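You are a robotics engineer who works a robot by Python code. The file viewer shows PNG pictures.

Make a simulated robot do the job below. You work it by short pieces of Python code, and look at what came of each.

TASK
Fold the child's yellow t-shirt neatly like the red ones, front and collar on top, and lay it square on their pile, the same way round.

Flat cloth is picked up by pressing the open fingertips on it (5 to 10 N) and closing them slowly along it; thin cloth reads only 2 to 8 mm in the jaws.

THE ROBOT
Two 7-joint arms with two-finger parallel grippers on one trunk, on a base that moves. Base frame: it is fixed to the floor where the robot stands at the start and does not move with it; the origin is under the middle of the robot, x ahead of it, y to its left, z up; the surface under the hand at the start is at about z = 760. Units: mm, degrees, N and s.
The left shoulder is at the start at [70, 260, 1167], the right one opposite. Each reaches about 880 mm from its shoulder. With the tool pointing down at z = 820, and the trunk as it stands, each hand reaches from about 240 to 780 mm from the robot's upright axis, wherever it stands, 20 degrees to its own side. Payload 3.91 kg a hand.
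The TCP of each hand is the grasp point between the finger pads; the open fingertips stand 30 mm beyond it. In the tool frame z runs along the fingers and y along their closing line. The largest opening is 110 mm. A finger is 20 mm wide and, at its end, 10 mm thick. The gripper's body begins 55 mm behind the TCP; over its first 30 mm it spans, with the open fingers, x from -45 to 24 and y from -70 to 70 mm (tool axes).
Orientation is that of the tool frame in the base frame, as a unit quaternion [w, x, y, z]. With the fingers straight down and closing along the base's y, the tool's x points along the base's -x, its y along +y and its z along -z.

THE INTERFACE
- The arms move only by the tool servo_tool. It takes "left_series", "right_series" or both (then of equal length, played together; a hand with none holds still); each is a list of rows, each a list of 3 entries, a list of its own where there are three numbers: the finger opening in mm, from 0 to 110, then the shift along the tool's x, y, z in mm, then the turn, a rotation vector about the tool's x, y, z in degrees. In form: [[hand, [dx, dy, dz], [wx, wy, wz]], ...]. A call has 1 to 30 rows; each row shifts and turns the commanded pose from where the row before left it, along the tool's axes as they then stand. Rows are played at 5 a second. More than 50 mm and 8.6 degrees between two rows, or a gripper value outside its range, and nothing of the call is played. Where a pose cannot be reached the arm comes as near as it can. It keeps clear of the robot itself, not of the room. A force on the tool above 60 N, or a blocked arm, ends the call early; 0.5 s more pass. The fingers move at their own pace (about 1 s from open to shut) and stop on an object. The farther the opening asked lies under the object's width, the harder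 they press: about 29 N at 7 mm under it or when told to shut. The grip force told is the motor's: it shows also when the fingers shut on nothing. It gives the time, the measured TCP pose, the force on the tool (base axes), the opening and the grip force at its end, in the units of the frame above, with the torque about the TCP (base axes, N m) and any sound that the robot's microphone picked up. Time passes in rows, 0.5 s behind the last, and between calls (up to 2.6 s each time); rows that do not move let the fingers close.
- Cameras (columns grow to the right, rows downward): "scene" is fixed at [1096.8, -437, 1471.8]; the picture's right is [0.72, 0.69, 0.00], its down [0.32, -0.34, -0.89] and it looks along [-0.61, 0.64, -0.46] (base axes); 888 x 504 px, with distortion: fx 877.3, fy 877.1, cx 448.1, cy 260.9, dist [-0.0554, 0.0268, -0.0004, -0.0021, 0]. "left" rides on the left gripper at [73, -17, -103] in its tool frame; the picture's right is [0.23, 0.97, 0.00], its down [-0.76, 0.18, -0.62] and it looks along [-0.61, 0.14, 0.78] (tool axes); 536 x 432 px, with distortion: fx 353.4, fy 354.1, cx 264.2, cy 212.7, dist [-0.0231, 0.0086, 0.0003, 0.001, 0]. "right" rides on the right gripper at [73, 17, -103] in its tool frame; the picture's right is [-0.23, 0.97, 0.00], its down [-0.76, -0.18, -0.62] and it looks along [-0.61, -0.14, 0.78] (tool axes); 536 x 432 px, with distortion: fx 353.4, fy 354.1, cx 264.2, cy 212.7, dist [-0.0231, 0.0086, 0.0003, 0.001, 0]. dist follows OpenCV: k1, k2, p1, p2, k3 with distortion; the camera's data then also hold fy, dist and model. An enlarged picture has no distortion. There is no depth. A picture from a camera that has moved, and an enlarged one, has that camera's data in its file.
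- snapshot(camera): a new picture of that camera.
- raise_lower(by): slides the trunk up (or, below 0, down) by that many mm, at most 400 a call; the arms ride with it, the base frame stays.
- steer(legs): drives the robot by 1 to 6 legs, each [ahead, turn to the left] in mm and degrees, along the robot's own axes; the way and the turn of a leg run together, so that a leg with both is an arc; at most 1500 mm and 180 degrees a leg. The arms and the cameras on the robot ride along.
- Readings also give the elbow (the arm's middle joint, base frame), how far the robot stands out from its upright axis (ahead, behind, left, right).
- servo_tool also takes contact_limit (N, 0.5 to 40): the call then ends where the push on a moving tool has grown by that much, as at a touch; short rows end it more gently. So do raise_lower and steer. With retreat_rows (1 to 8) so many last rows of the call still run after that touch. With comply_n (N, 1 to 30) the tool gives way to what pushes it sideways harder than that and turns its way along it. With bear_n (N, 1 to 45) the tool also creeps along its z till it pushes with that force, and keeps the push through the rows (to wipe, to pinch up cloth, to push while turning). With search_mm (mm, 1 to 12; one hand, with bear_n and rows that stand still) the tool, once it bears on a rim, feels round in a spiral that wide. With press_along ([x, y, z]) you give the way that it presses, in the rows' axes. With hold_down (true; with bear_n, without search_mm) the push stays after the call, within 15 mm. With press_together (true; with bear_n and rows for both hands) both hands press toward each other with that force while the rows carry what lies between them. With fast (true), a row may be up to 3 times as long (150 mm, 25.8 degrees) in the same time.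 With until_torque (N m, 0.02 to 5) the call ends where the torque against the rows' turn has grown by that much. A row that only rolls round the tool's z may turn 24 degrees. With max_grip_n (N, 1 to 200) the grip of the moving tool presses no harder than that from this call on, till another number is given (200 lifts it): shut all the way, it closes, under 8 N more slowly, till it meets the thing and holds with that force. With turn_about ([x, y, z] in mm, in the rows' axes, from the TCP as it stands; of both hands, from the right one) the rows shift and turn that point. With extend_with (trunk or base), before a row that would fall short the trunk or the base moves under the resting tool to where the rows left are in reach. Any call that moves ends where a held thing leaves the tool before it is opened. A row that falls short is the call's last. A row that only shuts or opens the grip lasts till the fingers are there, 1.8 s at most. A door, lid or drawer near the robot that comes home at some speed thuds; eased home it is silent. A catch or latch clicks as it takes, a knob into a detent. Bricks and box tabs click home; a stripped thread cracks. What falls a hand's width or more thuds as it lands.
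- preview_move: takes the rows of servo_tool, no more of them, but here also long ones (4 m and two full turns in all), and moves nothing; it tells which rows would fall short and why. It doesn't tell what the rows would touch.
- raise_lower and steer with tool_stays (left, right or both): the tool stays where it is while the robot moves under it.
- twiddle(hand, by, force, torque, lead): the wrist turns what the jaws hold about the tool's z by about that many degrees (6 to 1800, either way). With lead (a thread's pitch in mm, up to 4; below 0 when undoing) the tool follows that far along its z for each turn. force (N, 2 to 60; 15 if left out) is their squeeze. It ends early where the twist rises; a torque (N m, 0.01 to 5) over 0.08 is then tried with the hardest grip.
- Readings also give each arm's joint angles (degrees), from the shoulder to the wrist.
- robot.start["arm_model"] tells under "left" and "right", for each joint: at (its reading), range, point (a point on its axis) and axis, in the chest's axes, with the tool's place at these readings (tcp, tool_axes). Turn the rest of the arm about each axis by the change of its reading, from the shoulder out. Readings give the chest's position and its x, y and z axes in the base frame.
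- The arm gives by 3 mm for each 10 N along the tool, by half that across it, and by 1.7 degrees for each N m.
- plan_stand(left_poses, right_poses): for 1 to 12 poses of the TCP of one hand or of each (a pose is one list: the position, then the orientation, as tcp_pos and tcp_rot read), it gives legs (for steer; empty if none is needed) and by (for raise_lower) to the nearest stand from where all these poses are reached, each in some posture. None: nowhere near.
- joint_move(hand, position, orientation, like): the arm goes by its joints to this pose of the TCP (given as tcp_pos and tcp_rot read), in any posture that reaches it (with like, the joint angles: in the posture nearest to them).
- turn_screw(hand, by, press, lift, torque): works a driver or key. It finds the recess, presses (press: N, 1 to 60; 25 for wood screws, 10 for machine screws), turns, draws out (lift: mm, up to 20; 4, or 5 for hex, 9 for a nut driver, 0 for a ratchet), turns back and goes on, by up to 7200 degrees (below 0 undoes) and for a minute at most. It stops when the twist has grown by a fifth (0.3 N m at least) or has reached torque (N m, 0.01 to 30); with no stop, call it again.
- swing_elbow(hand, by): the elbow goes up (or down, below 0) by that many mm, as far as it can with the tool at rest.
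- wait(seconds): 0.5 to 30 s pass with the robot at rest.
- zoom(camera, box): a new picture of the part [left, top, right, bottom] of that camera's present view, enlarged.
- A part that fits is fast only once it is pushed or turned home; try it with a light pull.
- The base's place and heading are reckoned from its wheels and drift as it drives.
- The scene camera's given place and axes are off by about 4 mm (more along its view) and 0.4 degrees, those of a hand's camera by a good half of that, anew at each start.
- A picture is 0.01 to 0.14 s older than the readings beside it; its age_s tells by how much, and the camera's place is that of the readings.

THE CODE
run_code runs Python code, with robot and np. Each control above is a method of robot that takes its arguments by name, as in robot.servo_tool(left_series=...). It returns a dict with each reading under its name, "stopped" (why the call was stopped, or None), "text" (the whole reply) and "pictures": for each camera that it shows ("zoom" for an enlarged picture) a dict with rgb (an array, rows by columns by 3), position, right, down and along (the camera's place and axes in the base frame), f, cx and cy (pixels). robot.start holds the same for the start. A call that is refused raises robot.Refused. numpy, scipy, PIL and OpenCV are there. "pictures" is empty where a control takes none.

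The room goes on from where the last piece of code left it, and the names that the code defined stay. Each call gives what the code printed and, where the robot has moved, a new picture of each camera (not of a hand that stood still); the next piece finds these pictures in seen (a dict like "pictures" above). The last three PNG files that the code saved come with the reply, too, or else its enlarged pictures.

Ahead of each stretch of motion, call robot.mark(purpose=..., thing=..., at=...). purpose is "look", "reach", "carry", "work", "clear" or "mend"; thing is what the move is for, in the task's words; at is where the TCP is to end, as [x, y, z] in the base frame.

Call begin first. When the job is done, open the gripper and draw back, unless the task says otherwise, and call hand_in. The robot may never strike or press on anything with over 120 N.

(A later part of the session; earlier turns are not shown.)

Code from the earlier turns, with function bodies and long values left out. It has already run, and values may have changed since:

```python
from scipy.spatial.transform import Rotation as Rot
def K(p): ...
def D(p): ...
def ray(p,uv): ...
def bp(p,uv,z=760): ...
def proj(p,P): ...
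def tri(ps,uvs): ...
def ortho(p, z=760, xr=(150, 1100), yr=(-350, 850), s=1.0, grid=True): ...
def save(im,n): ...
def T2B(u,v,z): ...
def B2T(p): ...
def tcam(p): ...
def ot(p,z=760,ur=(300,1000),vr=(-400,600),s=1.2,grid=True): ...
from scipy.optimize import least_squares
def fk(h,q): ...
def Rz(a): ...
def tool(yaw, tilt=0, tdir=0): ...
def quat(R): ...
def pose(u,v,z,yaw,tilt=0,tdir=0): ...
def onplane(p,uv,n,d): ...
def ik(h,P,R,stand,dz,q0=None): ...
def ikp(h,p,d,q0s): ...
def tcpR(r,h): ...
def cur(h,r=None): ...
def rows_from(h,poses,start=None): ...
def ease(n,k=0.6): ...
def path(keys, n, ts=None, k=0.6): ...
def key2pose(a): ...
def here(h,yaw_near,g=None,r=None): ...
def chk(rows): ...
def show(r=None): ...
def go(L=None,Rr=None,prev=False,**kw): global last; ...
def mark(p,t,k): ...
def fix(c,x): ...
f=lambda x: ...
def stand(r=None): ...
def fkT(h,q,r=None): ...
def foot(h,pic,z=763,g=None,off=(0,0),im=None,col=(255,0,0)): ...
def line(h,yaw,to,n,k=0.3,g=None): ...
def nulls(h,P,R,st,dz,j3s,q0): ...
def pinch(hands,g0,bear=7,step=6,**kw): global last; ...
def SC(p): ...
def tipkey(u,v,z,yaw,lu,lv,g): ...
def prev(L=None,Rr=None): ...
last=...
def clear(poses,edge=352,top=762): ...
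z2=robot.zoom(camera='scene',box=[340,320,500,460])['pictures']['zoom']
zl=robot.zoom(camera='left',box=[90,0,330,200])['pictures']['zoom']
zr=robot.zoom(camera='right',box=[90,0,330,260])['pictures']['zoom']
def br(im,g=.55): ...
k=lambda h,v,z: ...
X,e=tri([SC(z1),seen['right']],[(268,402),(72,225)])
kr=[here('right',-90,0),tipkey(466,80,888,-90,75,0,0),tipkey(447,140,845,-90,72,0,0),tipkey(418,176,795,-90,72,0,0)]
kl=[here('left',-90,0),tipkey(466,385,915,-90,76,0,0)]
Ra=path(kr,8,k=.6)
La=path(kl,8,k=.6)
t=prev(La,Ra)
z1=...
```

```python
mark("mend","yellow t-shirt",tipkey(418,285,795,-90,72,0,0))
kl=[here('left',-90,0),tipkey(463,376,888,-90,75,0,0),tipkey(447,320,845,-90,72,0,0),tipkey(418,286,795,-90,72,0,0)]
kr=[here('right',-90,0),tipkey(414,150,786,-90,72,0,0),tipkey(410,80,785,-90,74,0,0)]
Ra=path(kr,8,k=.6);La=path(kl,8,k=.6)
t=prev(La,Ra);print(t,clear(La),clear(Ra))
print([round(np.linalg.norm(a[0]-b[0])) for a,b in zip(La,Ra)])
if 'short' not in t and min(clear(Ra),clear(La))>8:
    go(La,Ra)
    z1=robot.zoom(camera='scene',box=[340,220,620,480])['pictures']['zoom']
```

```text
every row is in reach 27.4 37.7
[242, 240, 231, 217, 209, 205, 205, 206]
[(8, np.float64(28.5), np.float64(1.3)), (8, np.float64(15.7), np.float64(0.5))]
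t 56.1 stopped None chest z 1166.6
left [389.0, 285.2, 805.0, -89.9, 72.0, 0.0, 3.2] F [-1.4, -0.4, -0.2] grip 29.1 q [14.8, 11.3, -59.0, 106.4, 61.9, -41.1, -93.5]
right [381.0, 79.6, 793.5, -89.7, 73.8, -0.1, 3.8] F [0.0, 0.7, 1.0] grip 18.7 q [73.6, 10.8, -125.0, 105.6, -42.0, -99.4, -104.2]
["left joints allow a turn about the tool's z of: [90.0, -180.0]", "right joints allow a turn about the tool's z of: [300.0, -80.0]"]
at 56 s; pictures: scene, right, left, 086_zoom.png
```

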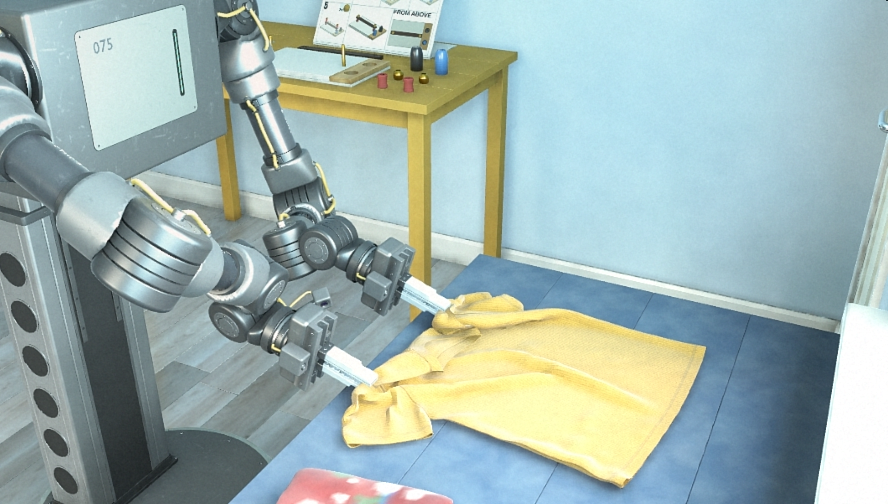

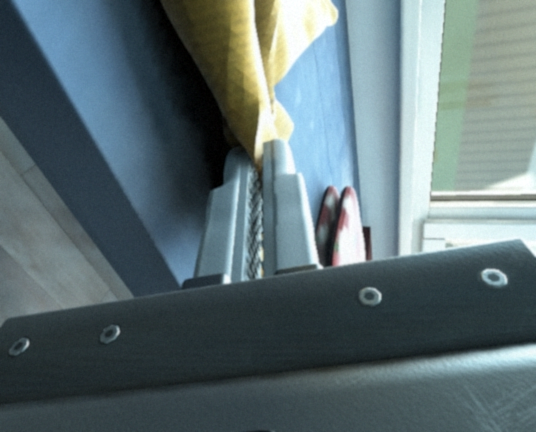

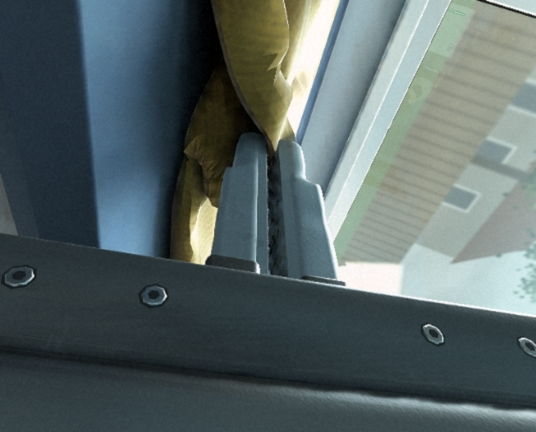

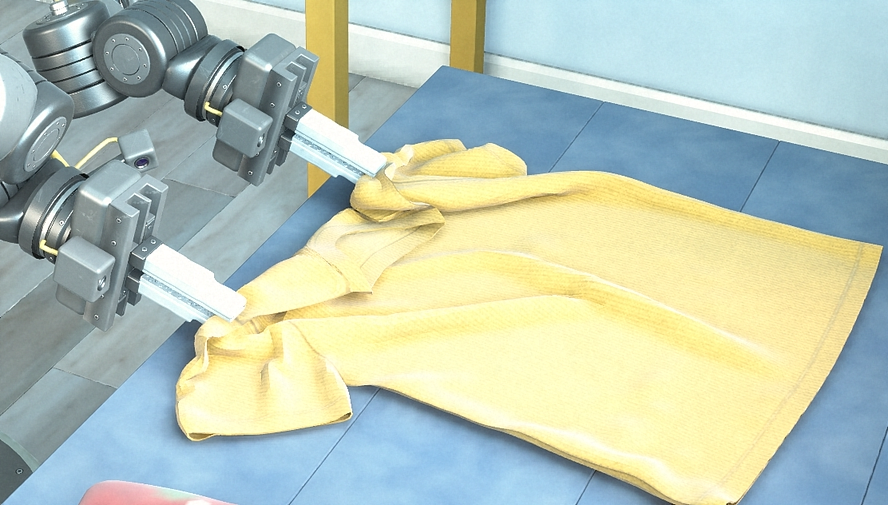

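```python
mark("mend","yellow t-shirt",tipkey(400,372,785,-90,84,0,0))
kl=[here('left',-90,0),tipkey(412,320,786,-90,76,0,0),tipkey(400,372,785,-90,84,0,0)]
kr=[here('right',-90,0),tipkey(400,78,785,-90,84,0,0)]
Ra=path(kr,8,k=.7);La=path(kl,8,k=.7)
t=prev(La,Ra);print(t,clear(La),clear(Ra))
if 'short' not in t and min(clear(Ra),clear(La))>8:
    go(La,Ra)
    z1=robot.zoom(camera='scene',box=[320,220,620,480])['pictures']['zoom']
```

```text
every row is in reach 37.3 43.4
[(8, np.float64(15.0), np.float64(2.1)), (8, np.float64(2.0), np.float64(1.7))]
t 58.1 stopped None chest z 1166.7
left [369.7, 372.3, 787.8, -90.1, 83.7, -0.1, 3.2] F [-2.2, -1.2, -0.2] grip 29.5 q [9.0, 25.3, -58.8, 106.2, 56.5, -23.2, -77.8]
right [370.5, 78.9, 787.9, -90.4, 84.1, -0.3, 3.8] F [0.2, 1.2, 1.0] grip 18.3 q [71.5, 6.2, -132.3, 101.3, -41.2, -110.3, -96.8]
["left joints allow a turn about the tool's z of: [100.0, -270.0]", "right joints allow a turn about the tool's z of: [60.0, -90.0]"]
at 58 s; pictures: scene, right, left, 090_zoom.png
```

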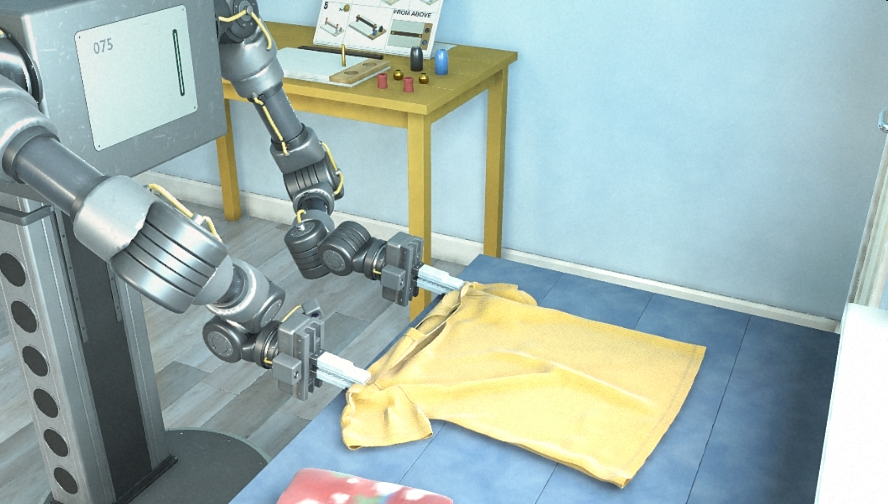

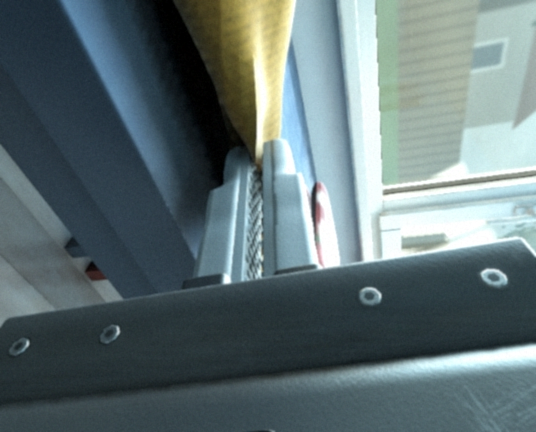

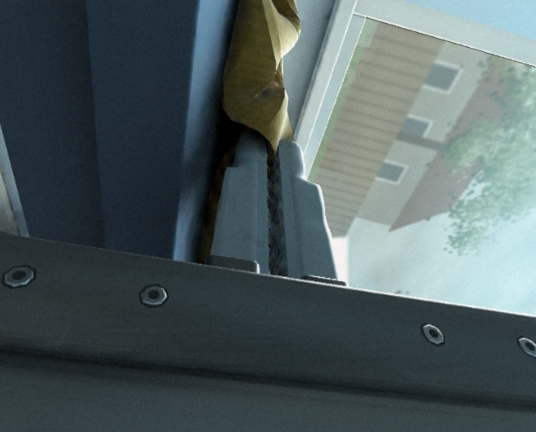

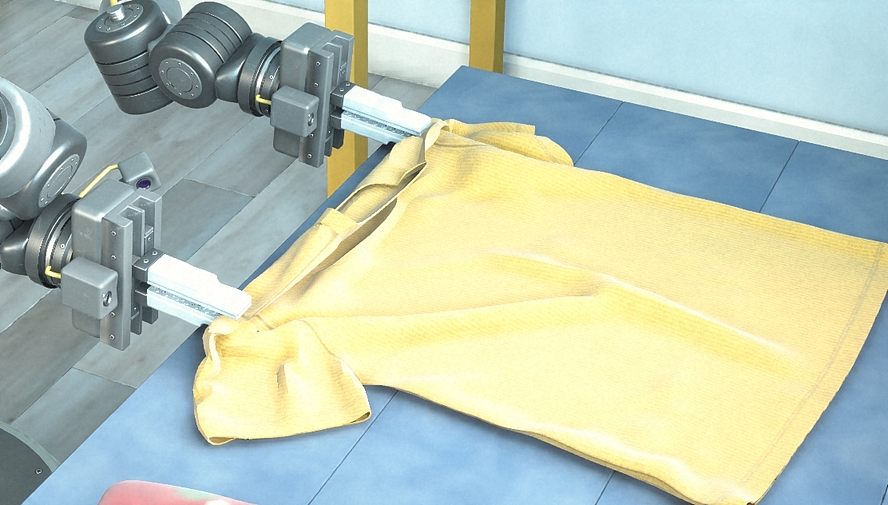

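```python
z1=robot.zoom(camera='scene',box=[320,240,740,504])['pictures']['zoom']
save(ot(SC(z1),764,(300,880),(-100,580),1.6),'c.png')
z2=robot.zoom(camera='scene',box=[340,260,560,400])['pictures']['zoom'];save(z2['rgb'],'b.png')
```

```text
at 59 s; pictures: c.png, b.png
```

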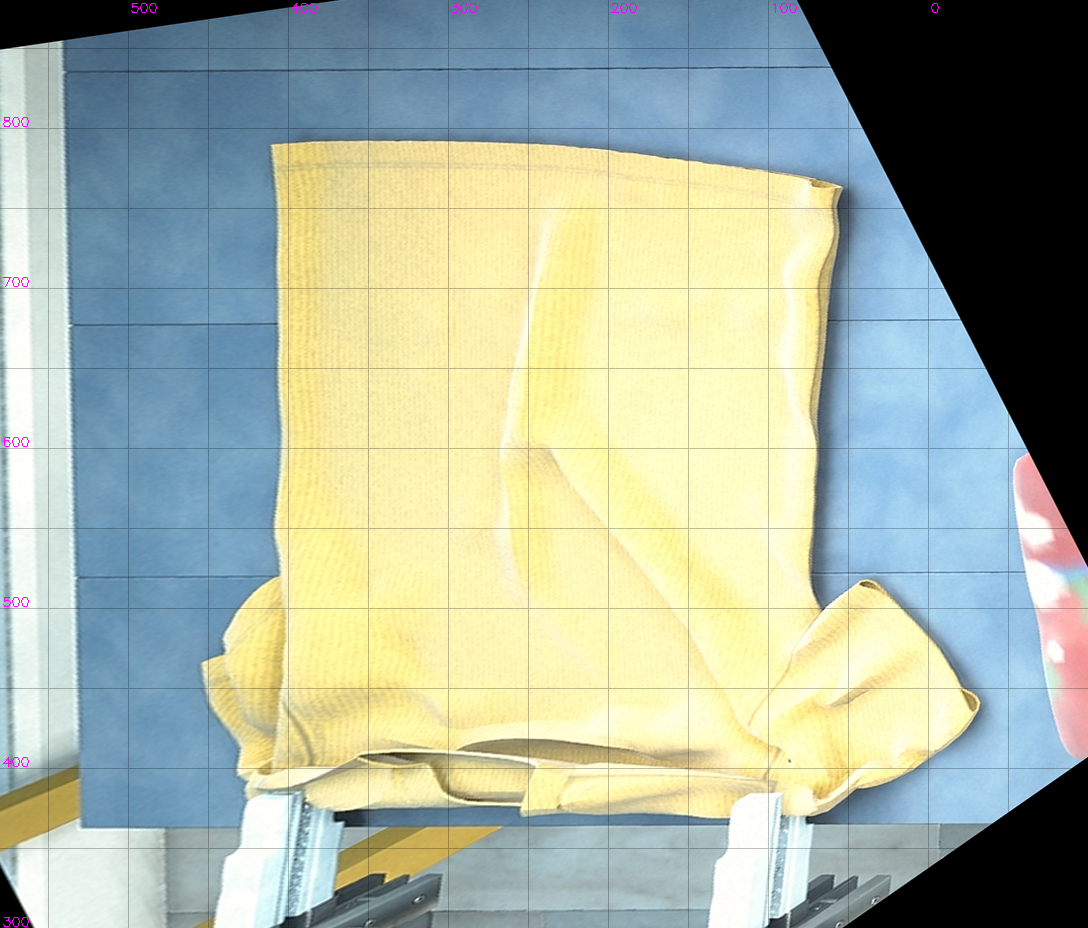

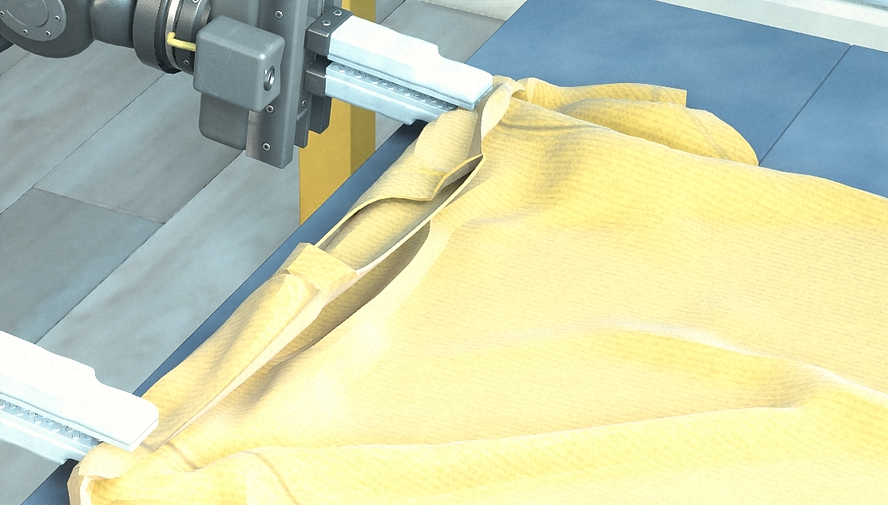

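```python
mark("clear","yellow t-shirt",tipkey(335,372,805,-90,82,0,46))
k=lambda h,v:[here(h,-90,0),tipkey(398,v,790,-90,84,0,18),tipkey(392,v,796,-90,84,0,36),tipkey(370,v,799,-90,84,0,40),tipkey(335,v,806,-90,82,0,46)]
ts=[0,.2,.45,.7,1]
La=path(k('left',372),9,ts,0.2);Ra=path(k('right',79),9,ts,0.2)
t=prev(La,Ra);print(t,clear(La),clear(Ra))
```

```text
right hand would fall short: row 8, 9 (row 8: joint 3, 6 at its end (1 is at the shoulder); short by 15.0 mm and 0.0 degrees; another posture of the arm reaches the last pose; with extend_with the robot looks for a place from which the rows are in reach) 44.9 44.3
at 59 s; pictures: scene
```

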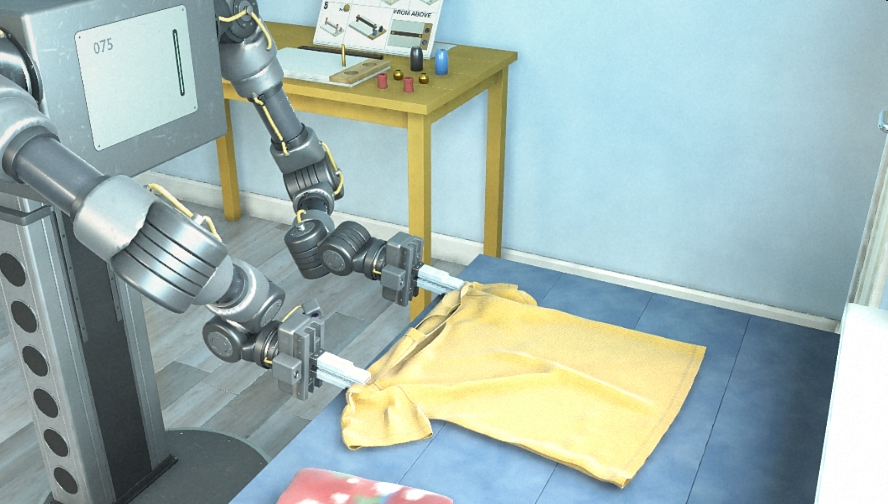

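```python
k=lambda h,v:[here(h,-90,0),tipkey(398,v,790,-90,83,0,18),tipkey(392,v,796,-90,80,0,36),tipkey(370,v,800,-90,74,0,40),tipkey(332,v,812,-90,62,0,46)]
La=path(k('left',372),9,ts,0.2);Ra=path(k('right',79),9,ts,0.2)
t=prev(La,Ra);print(t,clear(La),clear(Ra))
if 'short' not in t:
    go(La,Ra)
    z1=robot.zoom(camera='scene',box=[300,240,740,504])['pictures']['zoom']
```

```text
every row is in reach 45.3 44.7
[(9, np.float64(14.4), np.float64(4.4)), (9, np.float64(14.4), np.float64(4.4))]
t 61.3 stopped None chest z 1166.5
left [305.9, 371.9, 826.2, -90.0, 62.0, -0.4, 46.4] F [-1.3, -0.2, -0.5] grip 0.2 q [2.7, 17.1, -48.6, 131.1, 70.0, -54.8, -115.0]
right [305.5, 77.5, 826.6, -89.7, 62.1, -0.0, 46.6] F [-0.0, 0.6, 0.4] grip 0.0 q [59.8, 23.5, -102.6, 125.0, -30.2, -104.5, -139.3]
["left joints allow a turn about the tool's z of: [60.0, -280.0]", "right joints allow a turn about the tool's z of: [110.0, -30.0]"]
at 61 s; pictures: scene, right, left, 098_zoom.png
```

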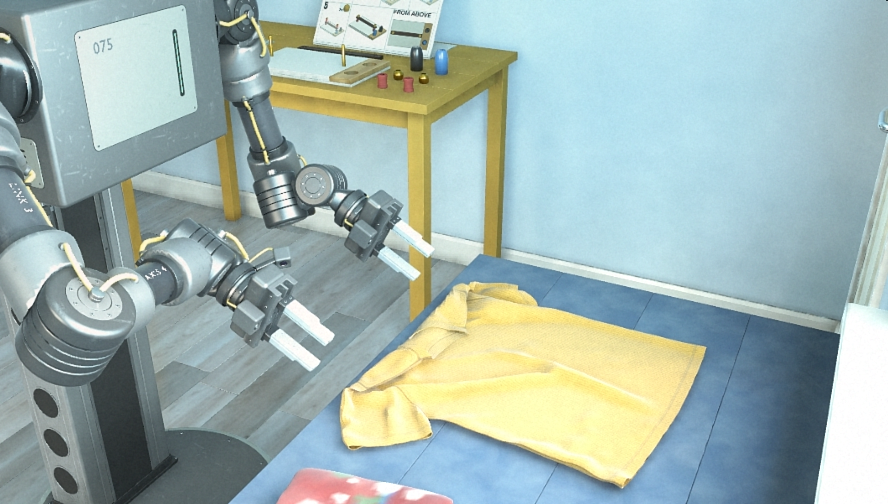

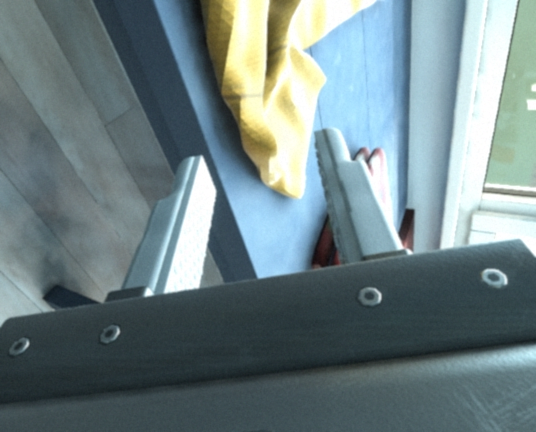

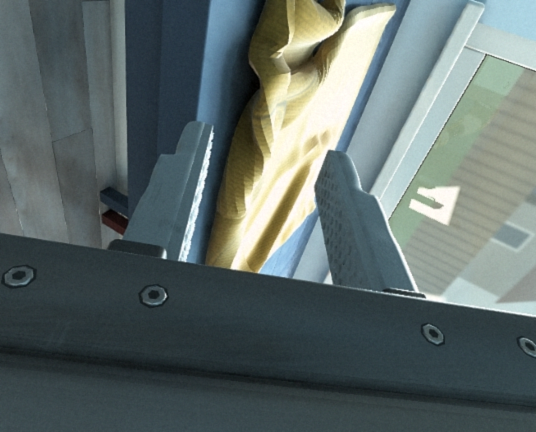

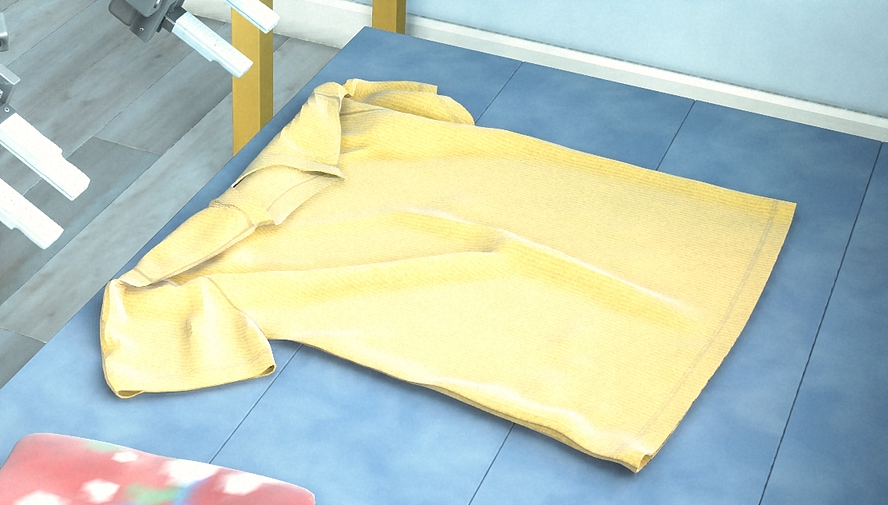

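```python
save(ot(SC(z1),768,(300,880),(-100,580),1.6),'c.png')
z2=robot.zoom(camera='scene',box=[330,265,560,420])['pictures']['zoom'];save(z2['rgb'],'b.png')
zl=robot.zoom(camera='left',box=[150,0,450,280])['pictures']['zoom'];save(np.ascontiguousarray(np.rot90(br(zl['rgb'],.8))),'a.png')
```

```text
at 61 s; pictures: c.png, b.png, a.png
```

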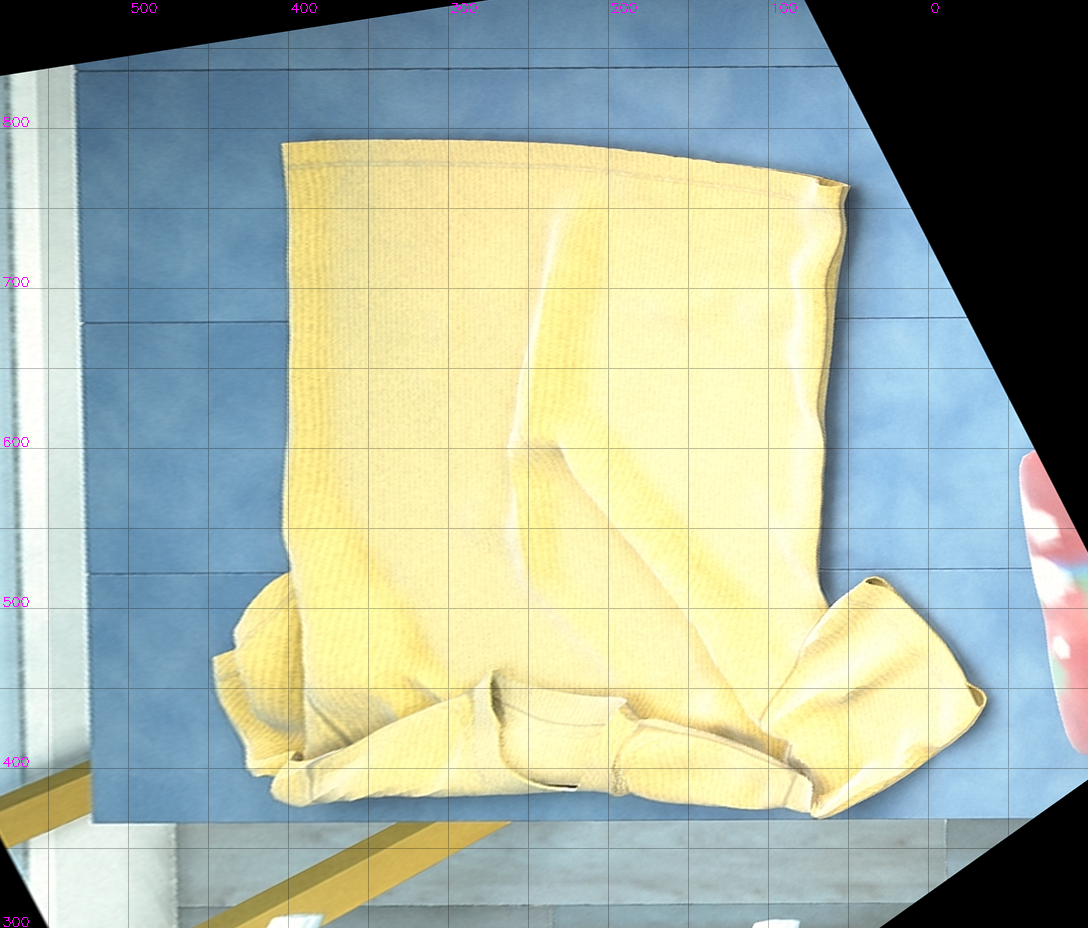

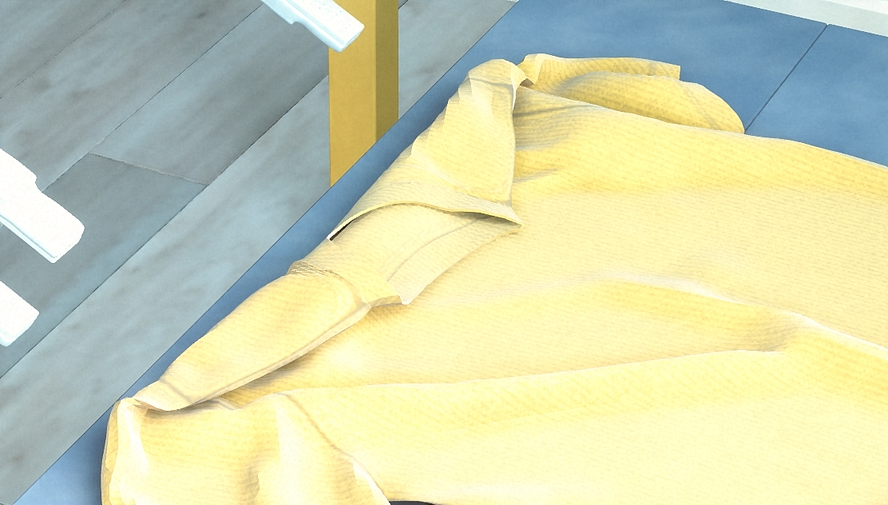

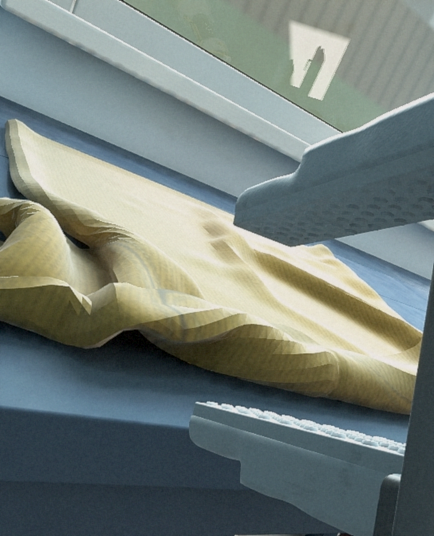

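```python
print(B2T(bp(seen['left'],[(200,10),(200,100)],761)).round(0))
for yaw in(-180,0):
    k=[here('left',-90),[400,320,870,-90+(yaw+90)*.5,30,0,80],[475,240,845,yaw,0,0,110],[478,232,797,yaw,0,0,110]]
    La=path(k,20,[0,.4,.8,1],.3);print(yaw,chk(rows_from('left',La)),prev(La)[:400])
    La2=La+path([k[-1],[300,232,796,yaw,0,0,110]],8,k=.3);print(prev(La2)[:400])
```

```text
[[347. 414. 761.]
 [356. 372. 761.]]
-180 (20, np.float64(19.9), np.float64(10.3)) left hand would fall short: row 3, 4, 5, 6, 7, 8, 9, 10, 11, 12, 13, 14, 15, 16, 17, 18, 19, 20 (row 3: the arm would meet the robot's body; short by 8.0 mm and 3.0 degrees; another posture of the arm reaches the last pose; with extend_with the robot looks for a place from which the rows are in reach)
left hand would fall short: row 3, 4, 5, 6, 7, 8, 9, 10, 11, 12, 13, 14, 15, 16, 17, 18, 19, 20, 21, 22, 23, 24, 25, 26, 27, 28 (row 3: the arm would meet the robot's body; short by 8.0 mm and 3.0 degrees; another posture of the arm reaches the last pose; with extend_with the robot looks for a place from which the rows are in reach)
0 (20, np.float64(19.9), np.float64(10.3)) left hand would fall short: row 3, 4, 5, 6, 7, 8, 9, 10, 11, 12, 13, 14, 15, 16, 17, 18, 19, 20 (row 3: the arm would meet the robot's body; short by 8.0 mm and 3.0 degrees; another posture of the arm reaches the last pose; with extend_with the robot looks for a place from which the rows are in reach)
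left hand would fall short: row 3, 4, 5, 6, 7, 8, 9, 10, 11, 12, 13, 14, 15, 16, 17, 18, 19, 20, 21, 22, 23, 24, 25, 26, 27, 28 (row 3: the arm would meet the robot's body; short by 8.0 mm and 3.0 degrees; another posture of the arm reaches the last pose; with extend_with the robot looks for a place from which the rows are in reach)
at 61 s; pictures: scene
```

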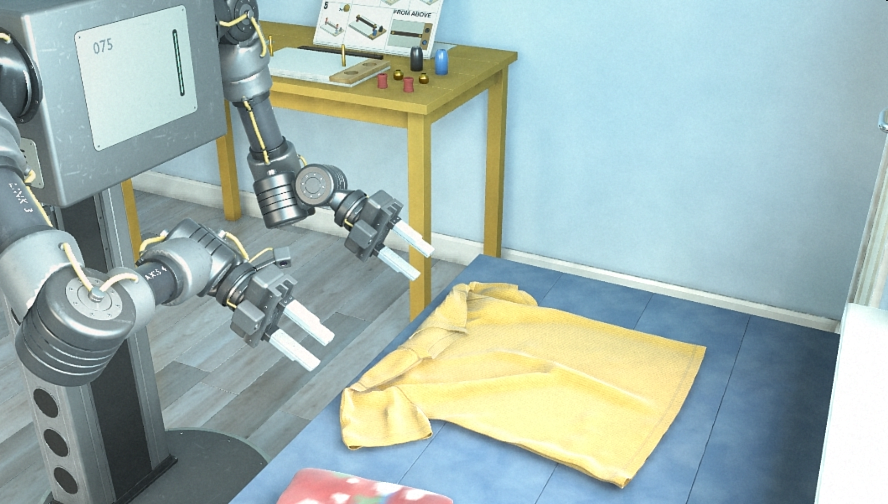

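```python
st,dz=stand()
kr=[here('right',-90),[350,50,900,-120,35,0,46],[430,10,980,-180,0,0,46]]
Ra=path(kr,15,k=.5);print(chk(rows_from('right',Ra)),prev(None,Ra))
q0=np.array(last['left_joint angles'])
for tgt in[(470,260,900,-180),(470,260,900,0),(450,300,930,-160)]:
    e,q1=ik('left',T2B(*tgt[:3]),tool(tgt[3]),st,dz,[95,5,-115,70,-60,25,-30 if tgt[3] else 150]);print(tgt,e,q1)
    for t in np.linspace(0,1,7):
        p,R,pts=fkT('left',q0+(q1-q0)*t);print('  ',p.round(0),R[:,2].round(2),pts[3].round(0),pts[5].round(0))
```

```text
(15, np.float64(17.3), np.float64(9.5)) right hand would fall short: row 4, 5, 6, 7, 8, 9, 10, 11, 12, 13, 14, 15 (row 4: joint 7 at its end (1 is at the shoulder); short by 12.0 mm and 5.0 degrees; another posture of the arm reaches the last pose; with extend_with the robot looks for a place from which the rows are in reach)
(470, 260, 900, -180) 0.0 [  97.    0. -109.   55.  -78.   16.  -35.]
   [306. 371. 826.] [ 0.88 -0.   -0.47] [-54. 524. 800.] [138. 372. 915.]
   [380. 227. 901.] [ 0.94 -0.29 -0.15] [ 42. 502. 818.] [200. 282. 930.]
   [383.  78. 934.] [ 0.74 -0.67 -0.01] [129. 481. 861.] [242. 205. 935.]
   [359. -10. 896.] [ 0.4  -0.9  -0.18] [202. 461. 927.] [283. 161. 930.]
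   [367.   6. 829.] [ 0.14 -0.81 -0.57] [ 254.  442. 1010.] [341. 160. 936.]
   [421. 114. 813.] [ 0.05 -0.44 -0.9 ] [ 283.  423. 1104.] [412. 197. 984.]
   [470. 256. 902.] [ 0.01  0.   -1.  ] [ 285.  406. 1203.] [ 468.  255. 1092.]
(470, 260, 900, 0) 3.0 [ 101.    0. -120.   61.  -68.   24.  152.]
   [306. 371. 826.] [ 0.88 -0.   -0.47] [-54. 524. 800.] [138. 372. 915.]
   [374. 221. 912.] [ 0.94 -0.31 -0.12] [ 45. 502. 819.] [195. 279. 934.]
   [363.  66. 953.] [ 0.71 -0.7   0.07] [135. 481. 865.] [229. 199. 941.]
   [323. -25. 914.] [ 0.31 -0.94 -0.1 ] [208. 461. 935.] [263. 155. 933.]
   [326.  -7. 834.] [ 0.03 -0.85 -0.52] [ 260.  442. 1023.] [321. 155. 932.]
   [393. 108. 808.] [-0.03 -0.47 -0.88] [ 285.  424. 1121.] [399. 196. 976.]
   [467. 258. 897.] [ 0.   -0.01 -1.  ] [ 283.  408. 1224.] [ 466.  260. 1087.]
(450, 300, 930, -160) 1.0 [ 106.    8. -120.   74.  -68.   23.   -4.]
   [306. 371. 826.] [ 0.88 -0.   -0.47] [-54. 524. 800.] [138. 372. 915.]
   [373. 227. 928.] [ 0.95 -0.31 -0.09] [ 49. 510. 822.] [194. 287. 944.]
   [358.  81. 980.] [ 0.69 -0.71  0.11] [142. 498. 874.] [226. 217. 959.]
   [315.  -2. 946.] [ 0.29 -0.95 -0.06] [216. 487. 950.] [260. 179. 958.]
   [317.  21. 867.] [ 0.01 -0.86 -0.5 ] [ 265.  477. 1044.] [315. 185. 963.]
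   [381. 143. 839.] [-0.04 -0.47 -0.88] [ 286.  469. 1149.] [ 387.  232. 1007.]
   [446. 305. 924.] [-0.01  0.01 -1.  ] [ 277.  461. 1256.] [ 448.  303. 1114.]
at 61 s; pictures: scene
```

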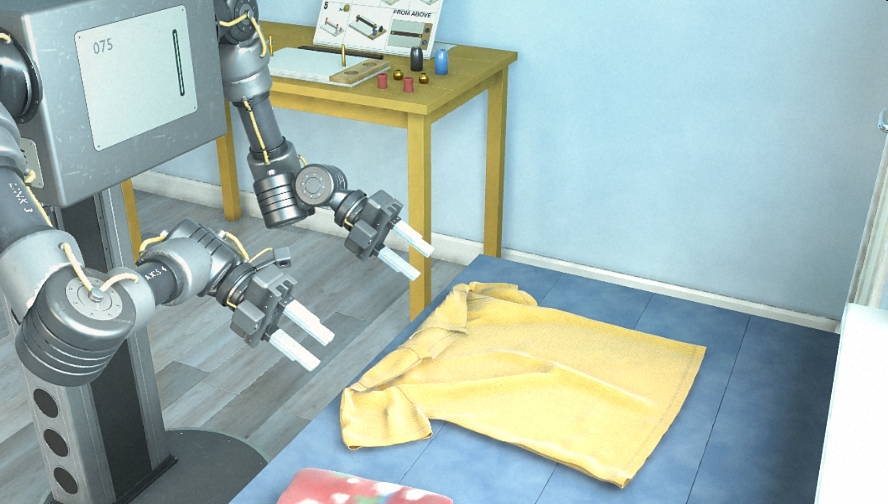

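```python
def short(t): return 'OK' if 'short' not in t else t[:170]
for yaw in(-180,0):
  for mid in([480,372,900,-90,62,0,70],[560,360,920,-90,55,0,70],[500,340,900,-90+(yaw+90)*.4,50,0,70],[420,400,900,-90,50,-20,70]):
    k=[here('left',-90),mid,[490,260,860,yaw,0,0,110],[478,232,800,yaw,0,0,110]]
    La=path(k,28,[0,.33,.85,1],.2);print(yaw,mid,short(prev(La)))
for mid in([420,50,920,-90,55,0,46],[420,20,920,-130,55,0,46],[380,0,900,-150,50,10,46]):
    k=[here('right',-90),mid,[450,0,980,-180,0,0,46]]
    Ra=path(k,22,[0,.4,1],.2);print(mid,short(prev(None,Ra)))
```

```text
-180 [480, 372, 900, -90, 62, 0, 70] OK
-180 [560, 360, 920, -90, 55, 0, 70] OK
-180 [500, 340, 900, -126.0, 50, 0, 70] OK
-180 [420, 400, 900, -90, 50, -20, 70] OK
0 [480, 372, 900, -90, 62, 0, 70] left hand would fall short: row 18, 19, 20, 21, 22, 23, 24, 25, 26, 27, 28 (row 18: the arm would meet the robot's body; short by 11.0 mm and 12.0 degrees; another postur
0 [560, 360, 920, -90, 55, 0, 70] left hand would fall short: row 18, 19, 20, 21, 22, 23, 24, 25, 26, 27, 28 (row 18: the arm would meet the robot's body; short by 4.0 mm and 3.0 degrees; another posture 
0 [500, 340, 900, -54.0, 50, 0, 70] left hand would fall short: row 16, 17, 18 (row 16: the arm would meet the robot's body; short by 7.0 mm and 7.0 degrees; another posture of the arm reaches the last pose
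0 [420, 400, 900, -90, 50, -20, 70] OK
[420, 50, 920, -90, 55, 0, 46] right hand would fall short: row 9, 10, 11, 12, 13, 14, 15, 16, 17, 18, 19, 20, 21, 22 (row 9: joint 5, 7 at its end (1 is at the shoulder); short by 9.0 mm and 1.0 degre
[420, 20, 920, -130, 55, 0, 46] right hand would fall short: row 14, 15, 16, 17, 18, 21, 22 (row 14: the arm would meet the robot's body; short by 7.0 mm and 6.0 degrees; another posture of the arm reac
[380, 0, 900, -150, 50, 10, 46] right hand would fall short: row 8, 9, 10, 11, 12, 13, 14, 15, 16, 17 (row 8: the arm would meet the robot's body; short by 12.0 mm and 6.0 degrees; another posture of th
at 61 s; pictures: scene
```

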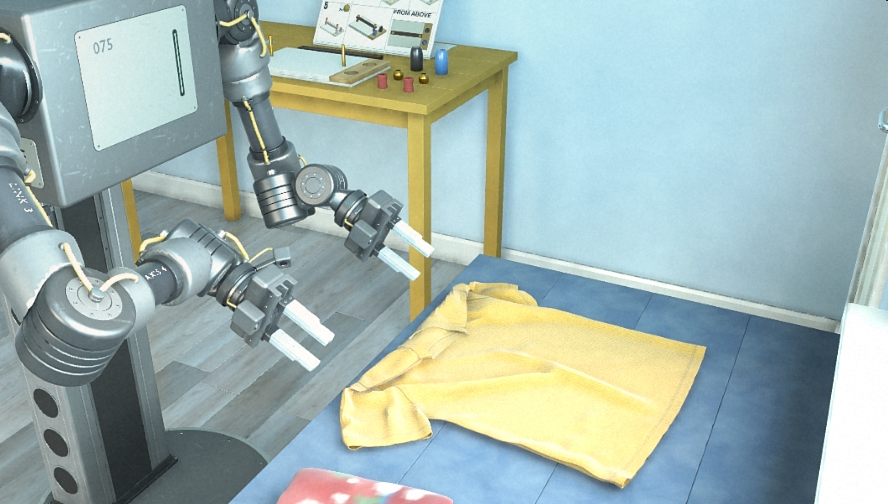

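```python
for mid in([480,60,900,-120,62,0,46],[500,40,900,-130,50,15,46],[420,30,900,-130,50,25,46],[420,60,900,-150,45,20,46],[520,60,920,-100,55,10,46]):
  for end in([480,0,960,-180,0,0,46],[520,10,950,-180,15,5,46]):
    k=[here('right',-90),mid,end]
    Ra=path(k,22,[0,.4,1],.2);print(mid,end,short(prev(None,Ra)))
q0=np.array(last['right_joint angles'])
tgt=(470,0,970,-180);e,q1=ik('right',T2B(*tgt[:3]),tool(tgt[3]),st,dz,[100,5,-115,70,-60,25,-40]);print(e,q1)
for t in np.linspace(0,1,7):
    p,R,pts=fkT('right',q0+(q1-q0)*t);print('  ',p.round(0),R[:,2].round(2),pts[3].round(0),pts[5].round(0))
```

```text
[480, 60, 900, -120, 62, 0, 46] [480, 0, 960, -180, 0, 0, 46] OK
[480, 60, 900, -120, 62, 0, 46] [520, 10, 950, -180, 15, 5, 46] OK
[500, 40, 900, -130, 50, 15, 46] [480, 0, 960, -180, 0, 0, 46] OK
[500, 40, 900, -130, 50, 15, 46] [520, 10, 950, -180, 15, 5, 46] OK
[420, 30, 900, -130, 50, 25, 46] [480, 0, 960, -180, 0, 0, 46] right hand would fall short: row 5, 6, 7 (row 5: joint 3 at its end (1 is at the shoulder); short by 16.0 mm and 6.0 degrees; another posture of the arm reaches the last 
[420, 30, 900, -130, 50, 25, 46] [520, 10, 950, -180, 15, 5, 46] right hand would fall short: row 5, 6, 7 (row 5: joint 3 at its end (1 is at the shoulder); short by 15.0 mm and 6.0 degrees; another posture of the arm reaches the last 
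[420, 60, 900, -150, 45, 20, 46] [480, 0, 960, -180, 0, 0, 46] OK
[420, 60, 900, -150, 45, 20, 46] [520, 10, 950, -180, 15, 5, 46] OK
[520, 60, 920, -100, 55, 10, 46] [480, 0, 960, -180, 0, 0, 46] OK
[520, 60, 920, -100, 55, 10, 46] [520, 10, 950, -180, 15, 5, 46] OK
0.0 [ 117.    7. -138.   75.  -53.   37.  -22.]
   [306.  77. 826.] [ 0.88 -0.   -0.47] [ 216. -209.  980.] [138.  77. 915.]
   [343. 114. 801.] [ 0.8   0.18 -0.58] [ 247. -192. 1029.] [192.  80. 911.]
   [376. 122. 784.] [ 0.65  0.25 -0.72] [ 269. -176. 1083.] [252.  75. 921.]
   [408. 103. 787.] [ 0.49  0.21 -0.85] [ 281. -159. 1141.] [315.  64. 948.]
   [437.  68. 818.] [ 0.32  0.11 -0.94] [ 283. -143. 1200.] [377.  47. 997.]
   [458.  31. 880.] [ 0.15  0.02 -0.99] [ 275. -127. 1260.] [ 430.   27. 1068.]
   [466.   4. 971.] [-0.01 -0.   -1.  ] [ 257. -111. 1318.] [ 468.    5. 1161.]
at 61 s; pictures: scene
```

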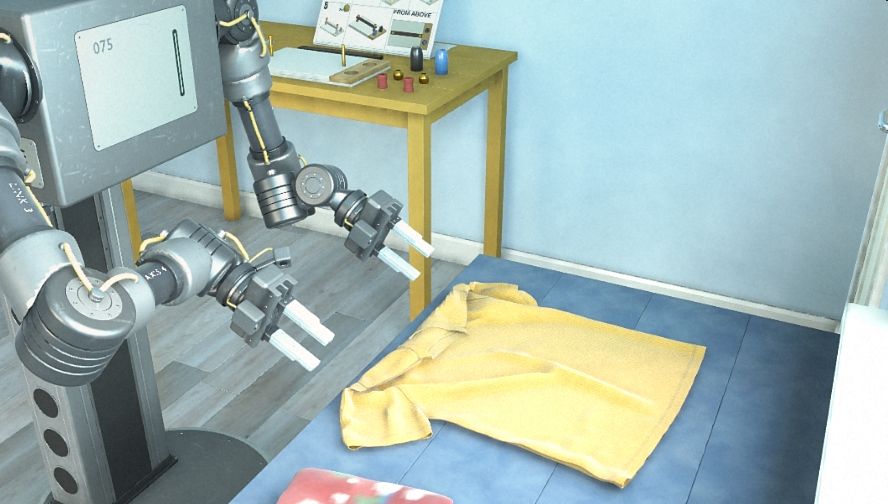

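```python
mark("mend","collar of the yellow t-shirt",[478,230,845])
La=path([here('left',-90),[480,345,900,-124,50,0,70],[482,250,875,-176,4,0,110],[478,230,845,-180,0,0,110]],20,[0,.38,.85,1],.3)
Ra=path([here('right',-90),[480,50,900,-122,58,3,46],[480,0,960,-180,0,0,46]],20,[0,.4,1],.3)
t=prev(La,Ra);print(t,chk(rows_from('left',La)),chk(rows_from('right',Ra)),clear(La),clear(Ra))
if 'short' not in t: go(La,Ra)
```

```text
right hand would fall short: row 17, 18, 19, 20 (row 17: joint 6, 7 at its end (1 is at the shoulder); short by 8.0 mm and 9.0 degrees; another posture of the arm reaches the last pose; with extend_with the robot looks for a place from which the rows are in reach) (20, np.float64(30.9), np.float64(10.4)) (20, np.float64(29.0), np.float64(8.1)) 76.2 63.4
at 61 s; pictures: scene
```

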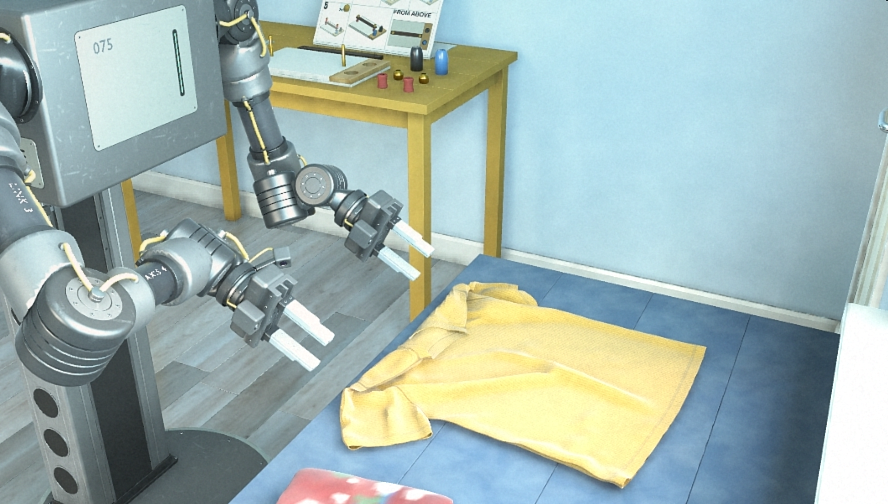

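```python
La=path([here('left',-90),[480,345,900,-124,50,0,70],[482,250,875,-173,6,0,110],[478,230,845,-180,0,0,110]],24,[0,.38,.88,1],.2)
Ra=path([here('right',-90),[505,30,900,-126,48,15,46],[480,0,960,-180,0,0,46]],24,[0,.4,1],.2)
t=prev(La,Ra);print(t,chk(rows_from('left',La)),chk(rows_from('right',Ra)),clear(La),clear(Ra))
if 'short' not in t: go(La,Ra)
```

```text
every row is in reach (24, np.float64(26.5), np.float64(6.8)) (24, np.float64(28.3), np.float64(5.6)) 76.8 59.9
[(24, np.float64(26.5), np.float64(6.8)), (24, np.float64(28.3), np.float64(5.6))]
t 66.5 stopped None chest z 1167.7
left [477.7, 230.8, 844.7, -180.1, 0.0, 0.1, 109.6] F [-0.3, 0.2, 0.2] grip 0.1 q [47.7, -14.2, -16.5, 63.4, 7.4, -112.8, -165.5]
right [480.3, 0.1, 959.4, -180.1, -0.1, 0.0, 46.6] F [0.2, -0.5, -0.3] grip 0.1 q [104.2, 10.9, -112.0, 61.5, -79.8, 21.5, -40.0]
["left joints allow a turn about the tool's z of: [40.0, -130.0]", "right joints allow a turn about the tool's z of: [210.0, -150.0]"]
at 67 s; pictures: scene, right, left
```

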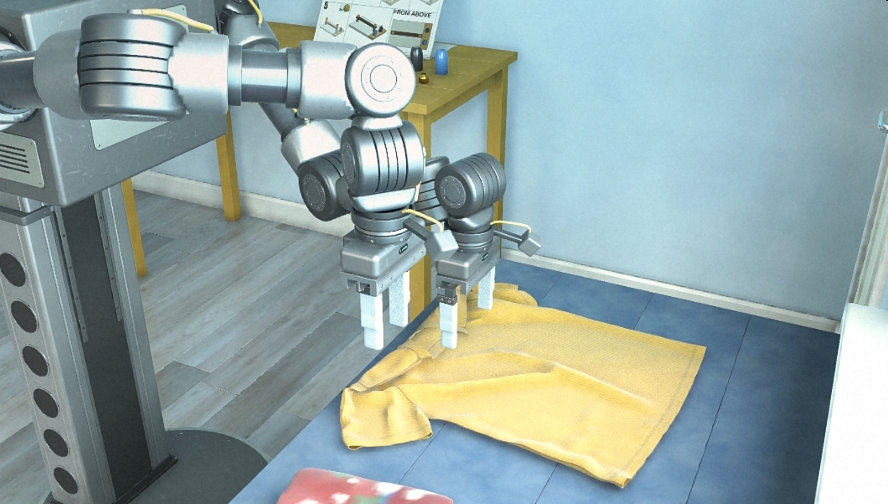

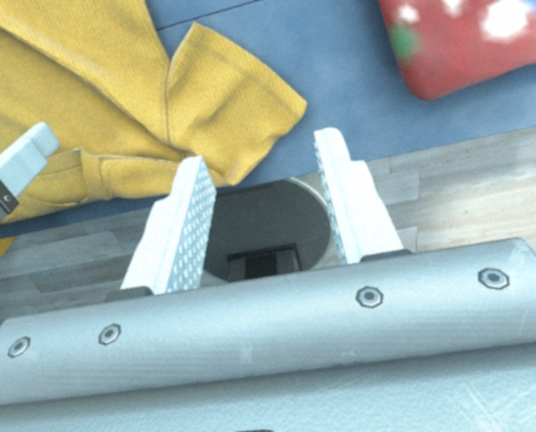

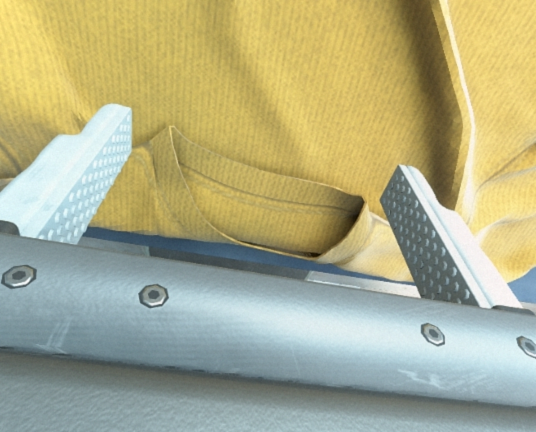

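```python
P3=dict(seen)
save(np.hstack([ot(seen['left'],768,(340,560),(100,380),2.2),ot(seen['right'],768,(340,560),(-120,200),2.2)]),'a.png')
print('tipL',*tri([seen['left'],SC(z2)],[(172,126),(521,224)]))
for n,a,b in(('tipL',(172,126),(521,224)),('tipR',(364,197),(406,303))):
    X,e=tri([seen['left'],SC(z2)],[a,b]);print(n,B2T(X).round(1),e)
X,e=tri([seen['left'],seen['right']],[(364,197),(80,149)]);print('tipR hands',B2T(X).round(1),e)
k=[here('left',-180),[476,230,800,-180,0,0,110],[450,230,796,-180,0,0,110],[300,230,796,-180,0,0,110]]
print(prev(path(k,14,k=.4)))
```

```text
tipL [352.24895618 404.11925215 763.31495716] [0.5, 0.5]
tipL [457.5 279.5 763.3] [0.5, 0.5]
tipR [452.4 167.8 785.7] [2.1, 2.1]
tipR hands [450.1 169.8 791.3] [2.9, 2.9]
left hand would fall short: row 8, 9, 10, 11, 12, 13, 14 (row 8: joint 6 at its end (1 is at the shoulder); short by 19.0 mm and 0.0 degrees; another posture of the arm reaches the last pose; with extend_with the robot looks for a place from which the rows are in reach)
at 67 s; pictures: scene, a.png
```

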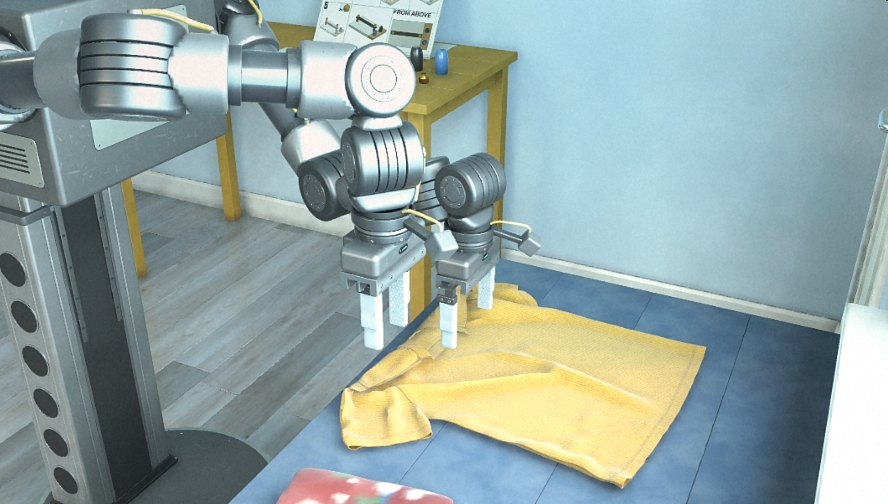

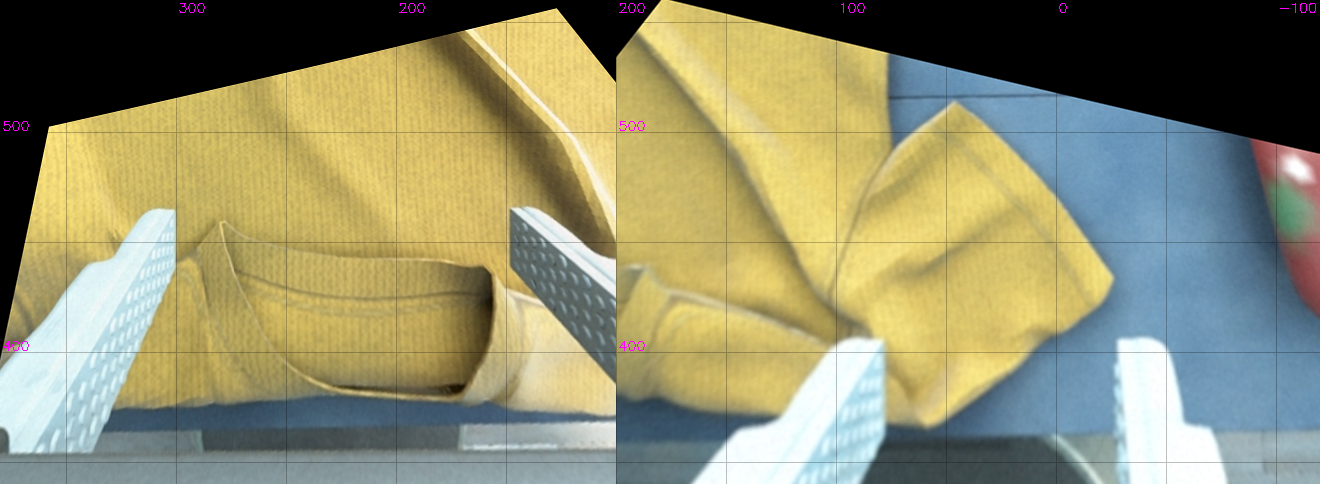

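```python
st,dz=stand()
def nulltrace(h,key,st,dz,q,j3s):
    P,R,_=key2pose(key);u,v,hd=st;Rb=Rz(17.5+hd);o=T2B(u,v,1167+dz);p=Rb.T@(P-o);Rt=Rb.T@R;x=np.r_[q[:2],q[3:]]
    out=[]
    for j3 in j3s:
        def f(x):
            q=np.r_[x[:2],j3,x[2:]];a,b,_=fk(h,q);return np.r_[a-p,Rot.from_matrix(b@Rt.T).as_rotvec()*300]
        s=least_squares(f,x);x=s.x;q=np.r_[x[:2],j3,x[2:]];out.append(q)
        print(j3,np.sqrt(2*s.cost).round(1),q.round(0),'elbow z',(fk(h,q)[2][3][2]+1167+dz).round(0))
q=np.array(last['left_joint angles']);print(last['left_elbow'])
nulltrace('left',[478,230,845,-180,0,0,0],st,dz,q,range(-16,-130,-14))
print();nulltrace('left',[476,226,797,-180,0,0,0],st,dz,q,range(-16,-130,-14))
```

```text
[89.0, 378.0, 944.0]
-16 0.0 [  48.  -14.  -16.   63.    7. -113. -165.] elbow z 945.0
-30 0.0 [  51.  -13.  -30.   58.   42. -114. -191.] elbow z 961.0
-44 5.9 [  60.  -15.  -44.   39.   82. -121. -224.] elbow z 1006.0
-58 15.0 [  64.  -14.  -58.   31.   97. -135. -235.] elbow z 1024.0
-72 19.5 [  67.  -14.  -72.   24.  104. -150. -240.] elbow z 1035.0
-86 22.4 [  69.  -14.  -86.   18.  108. -165. -241.] elbow z 1041.0
-100 24.9 [  71.  -14. -100.   13.  111. -180. -241.] elbow z 1043.0
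-114 27.5 [  72.  -14. -114.    8.  113. -195. -240.] elbow z 1042.0
-128 30.6 [  72.  -15. -128.    2.  114. -210. -240.] elbow z 1037.0

-16 0.0 [  45.  -15.  -16.   59.    6. -106. -164.] elbow z 933.0
-30 3.7 [  51.  -16.  -30.   46.   59. -106. -207.] elbow z 965.0
-44 23.8 [  54.  -14.  -44.   43.   83. -116. -224.] elbow z 975.0
-58 32.6 [  59.  -14.  -58.   33.  101. -132. -238.] elbow z 997.0
-72 36.0 [  62.  -14.  -72.   25.  109. -147. -242.] elbow z 1010.0
-86 38.2 [  65.  -14.  -86.   19.  113. -163. -242.] elbow z 1015.0
-100 40.5 [  66.  -14. -100.   14.  116. -177. -241.] elbow z 1017.0
-114 43.2 [  67.  -14. -114.   10.  118. -192. -238.] elbow z 1017.0
-128 46.8 [  68.  -14. -128.    5.  120. -207. -236.] elbow z 1015.0
at 67 s; pictures: none, as the robot has not moved
```

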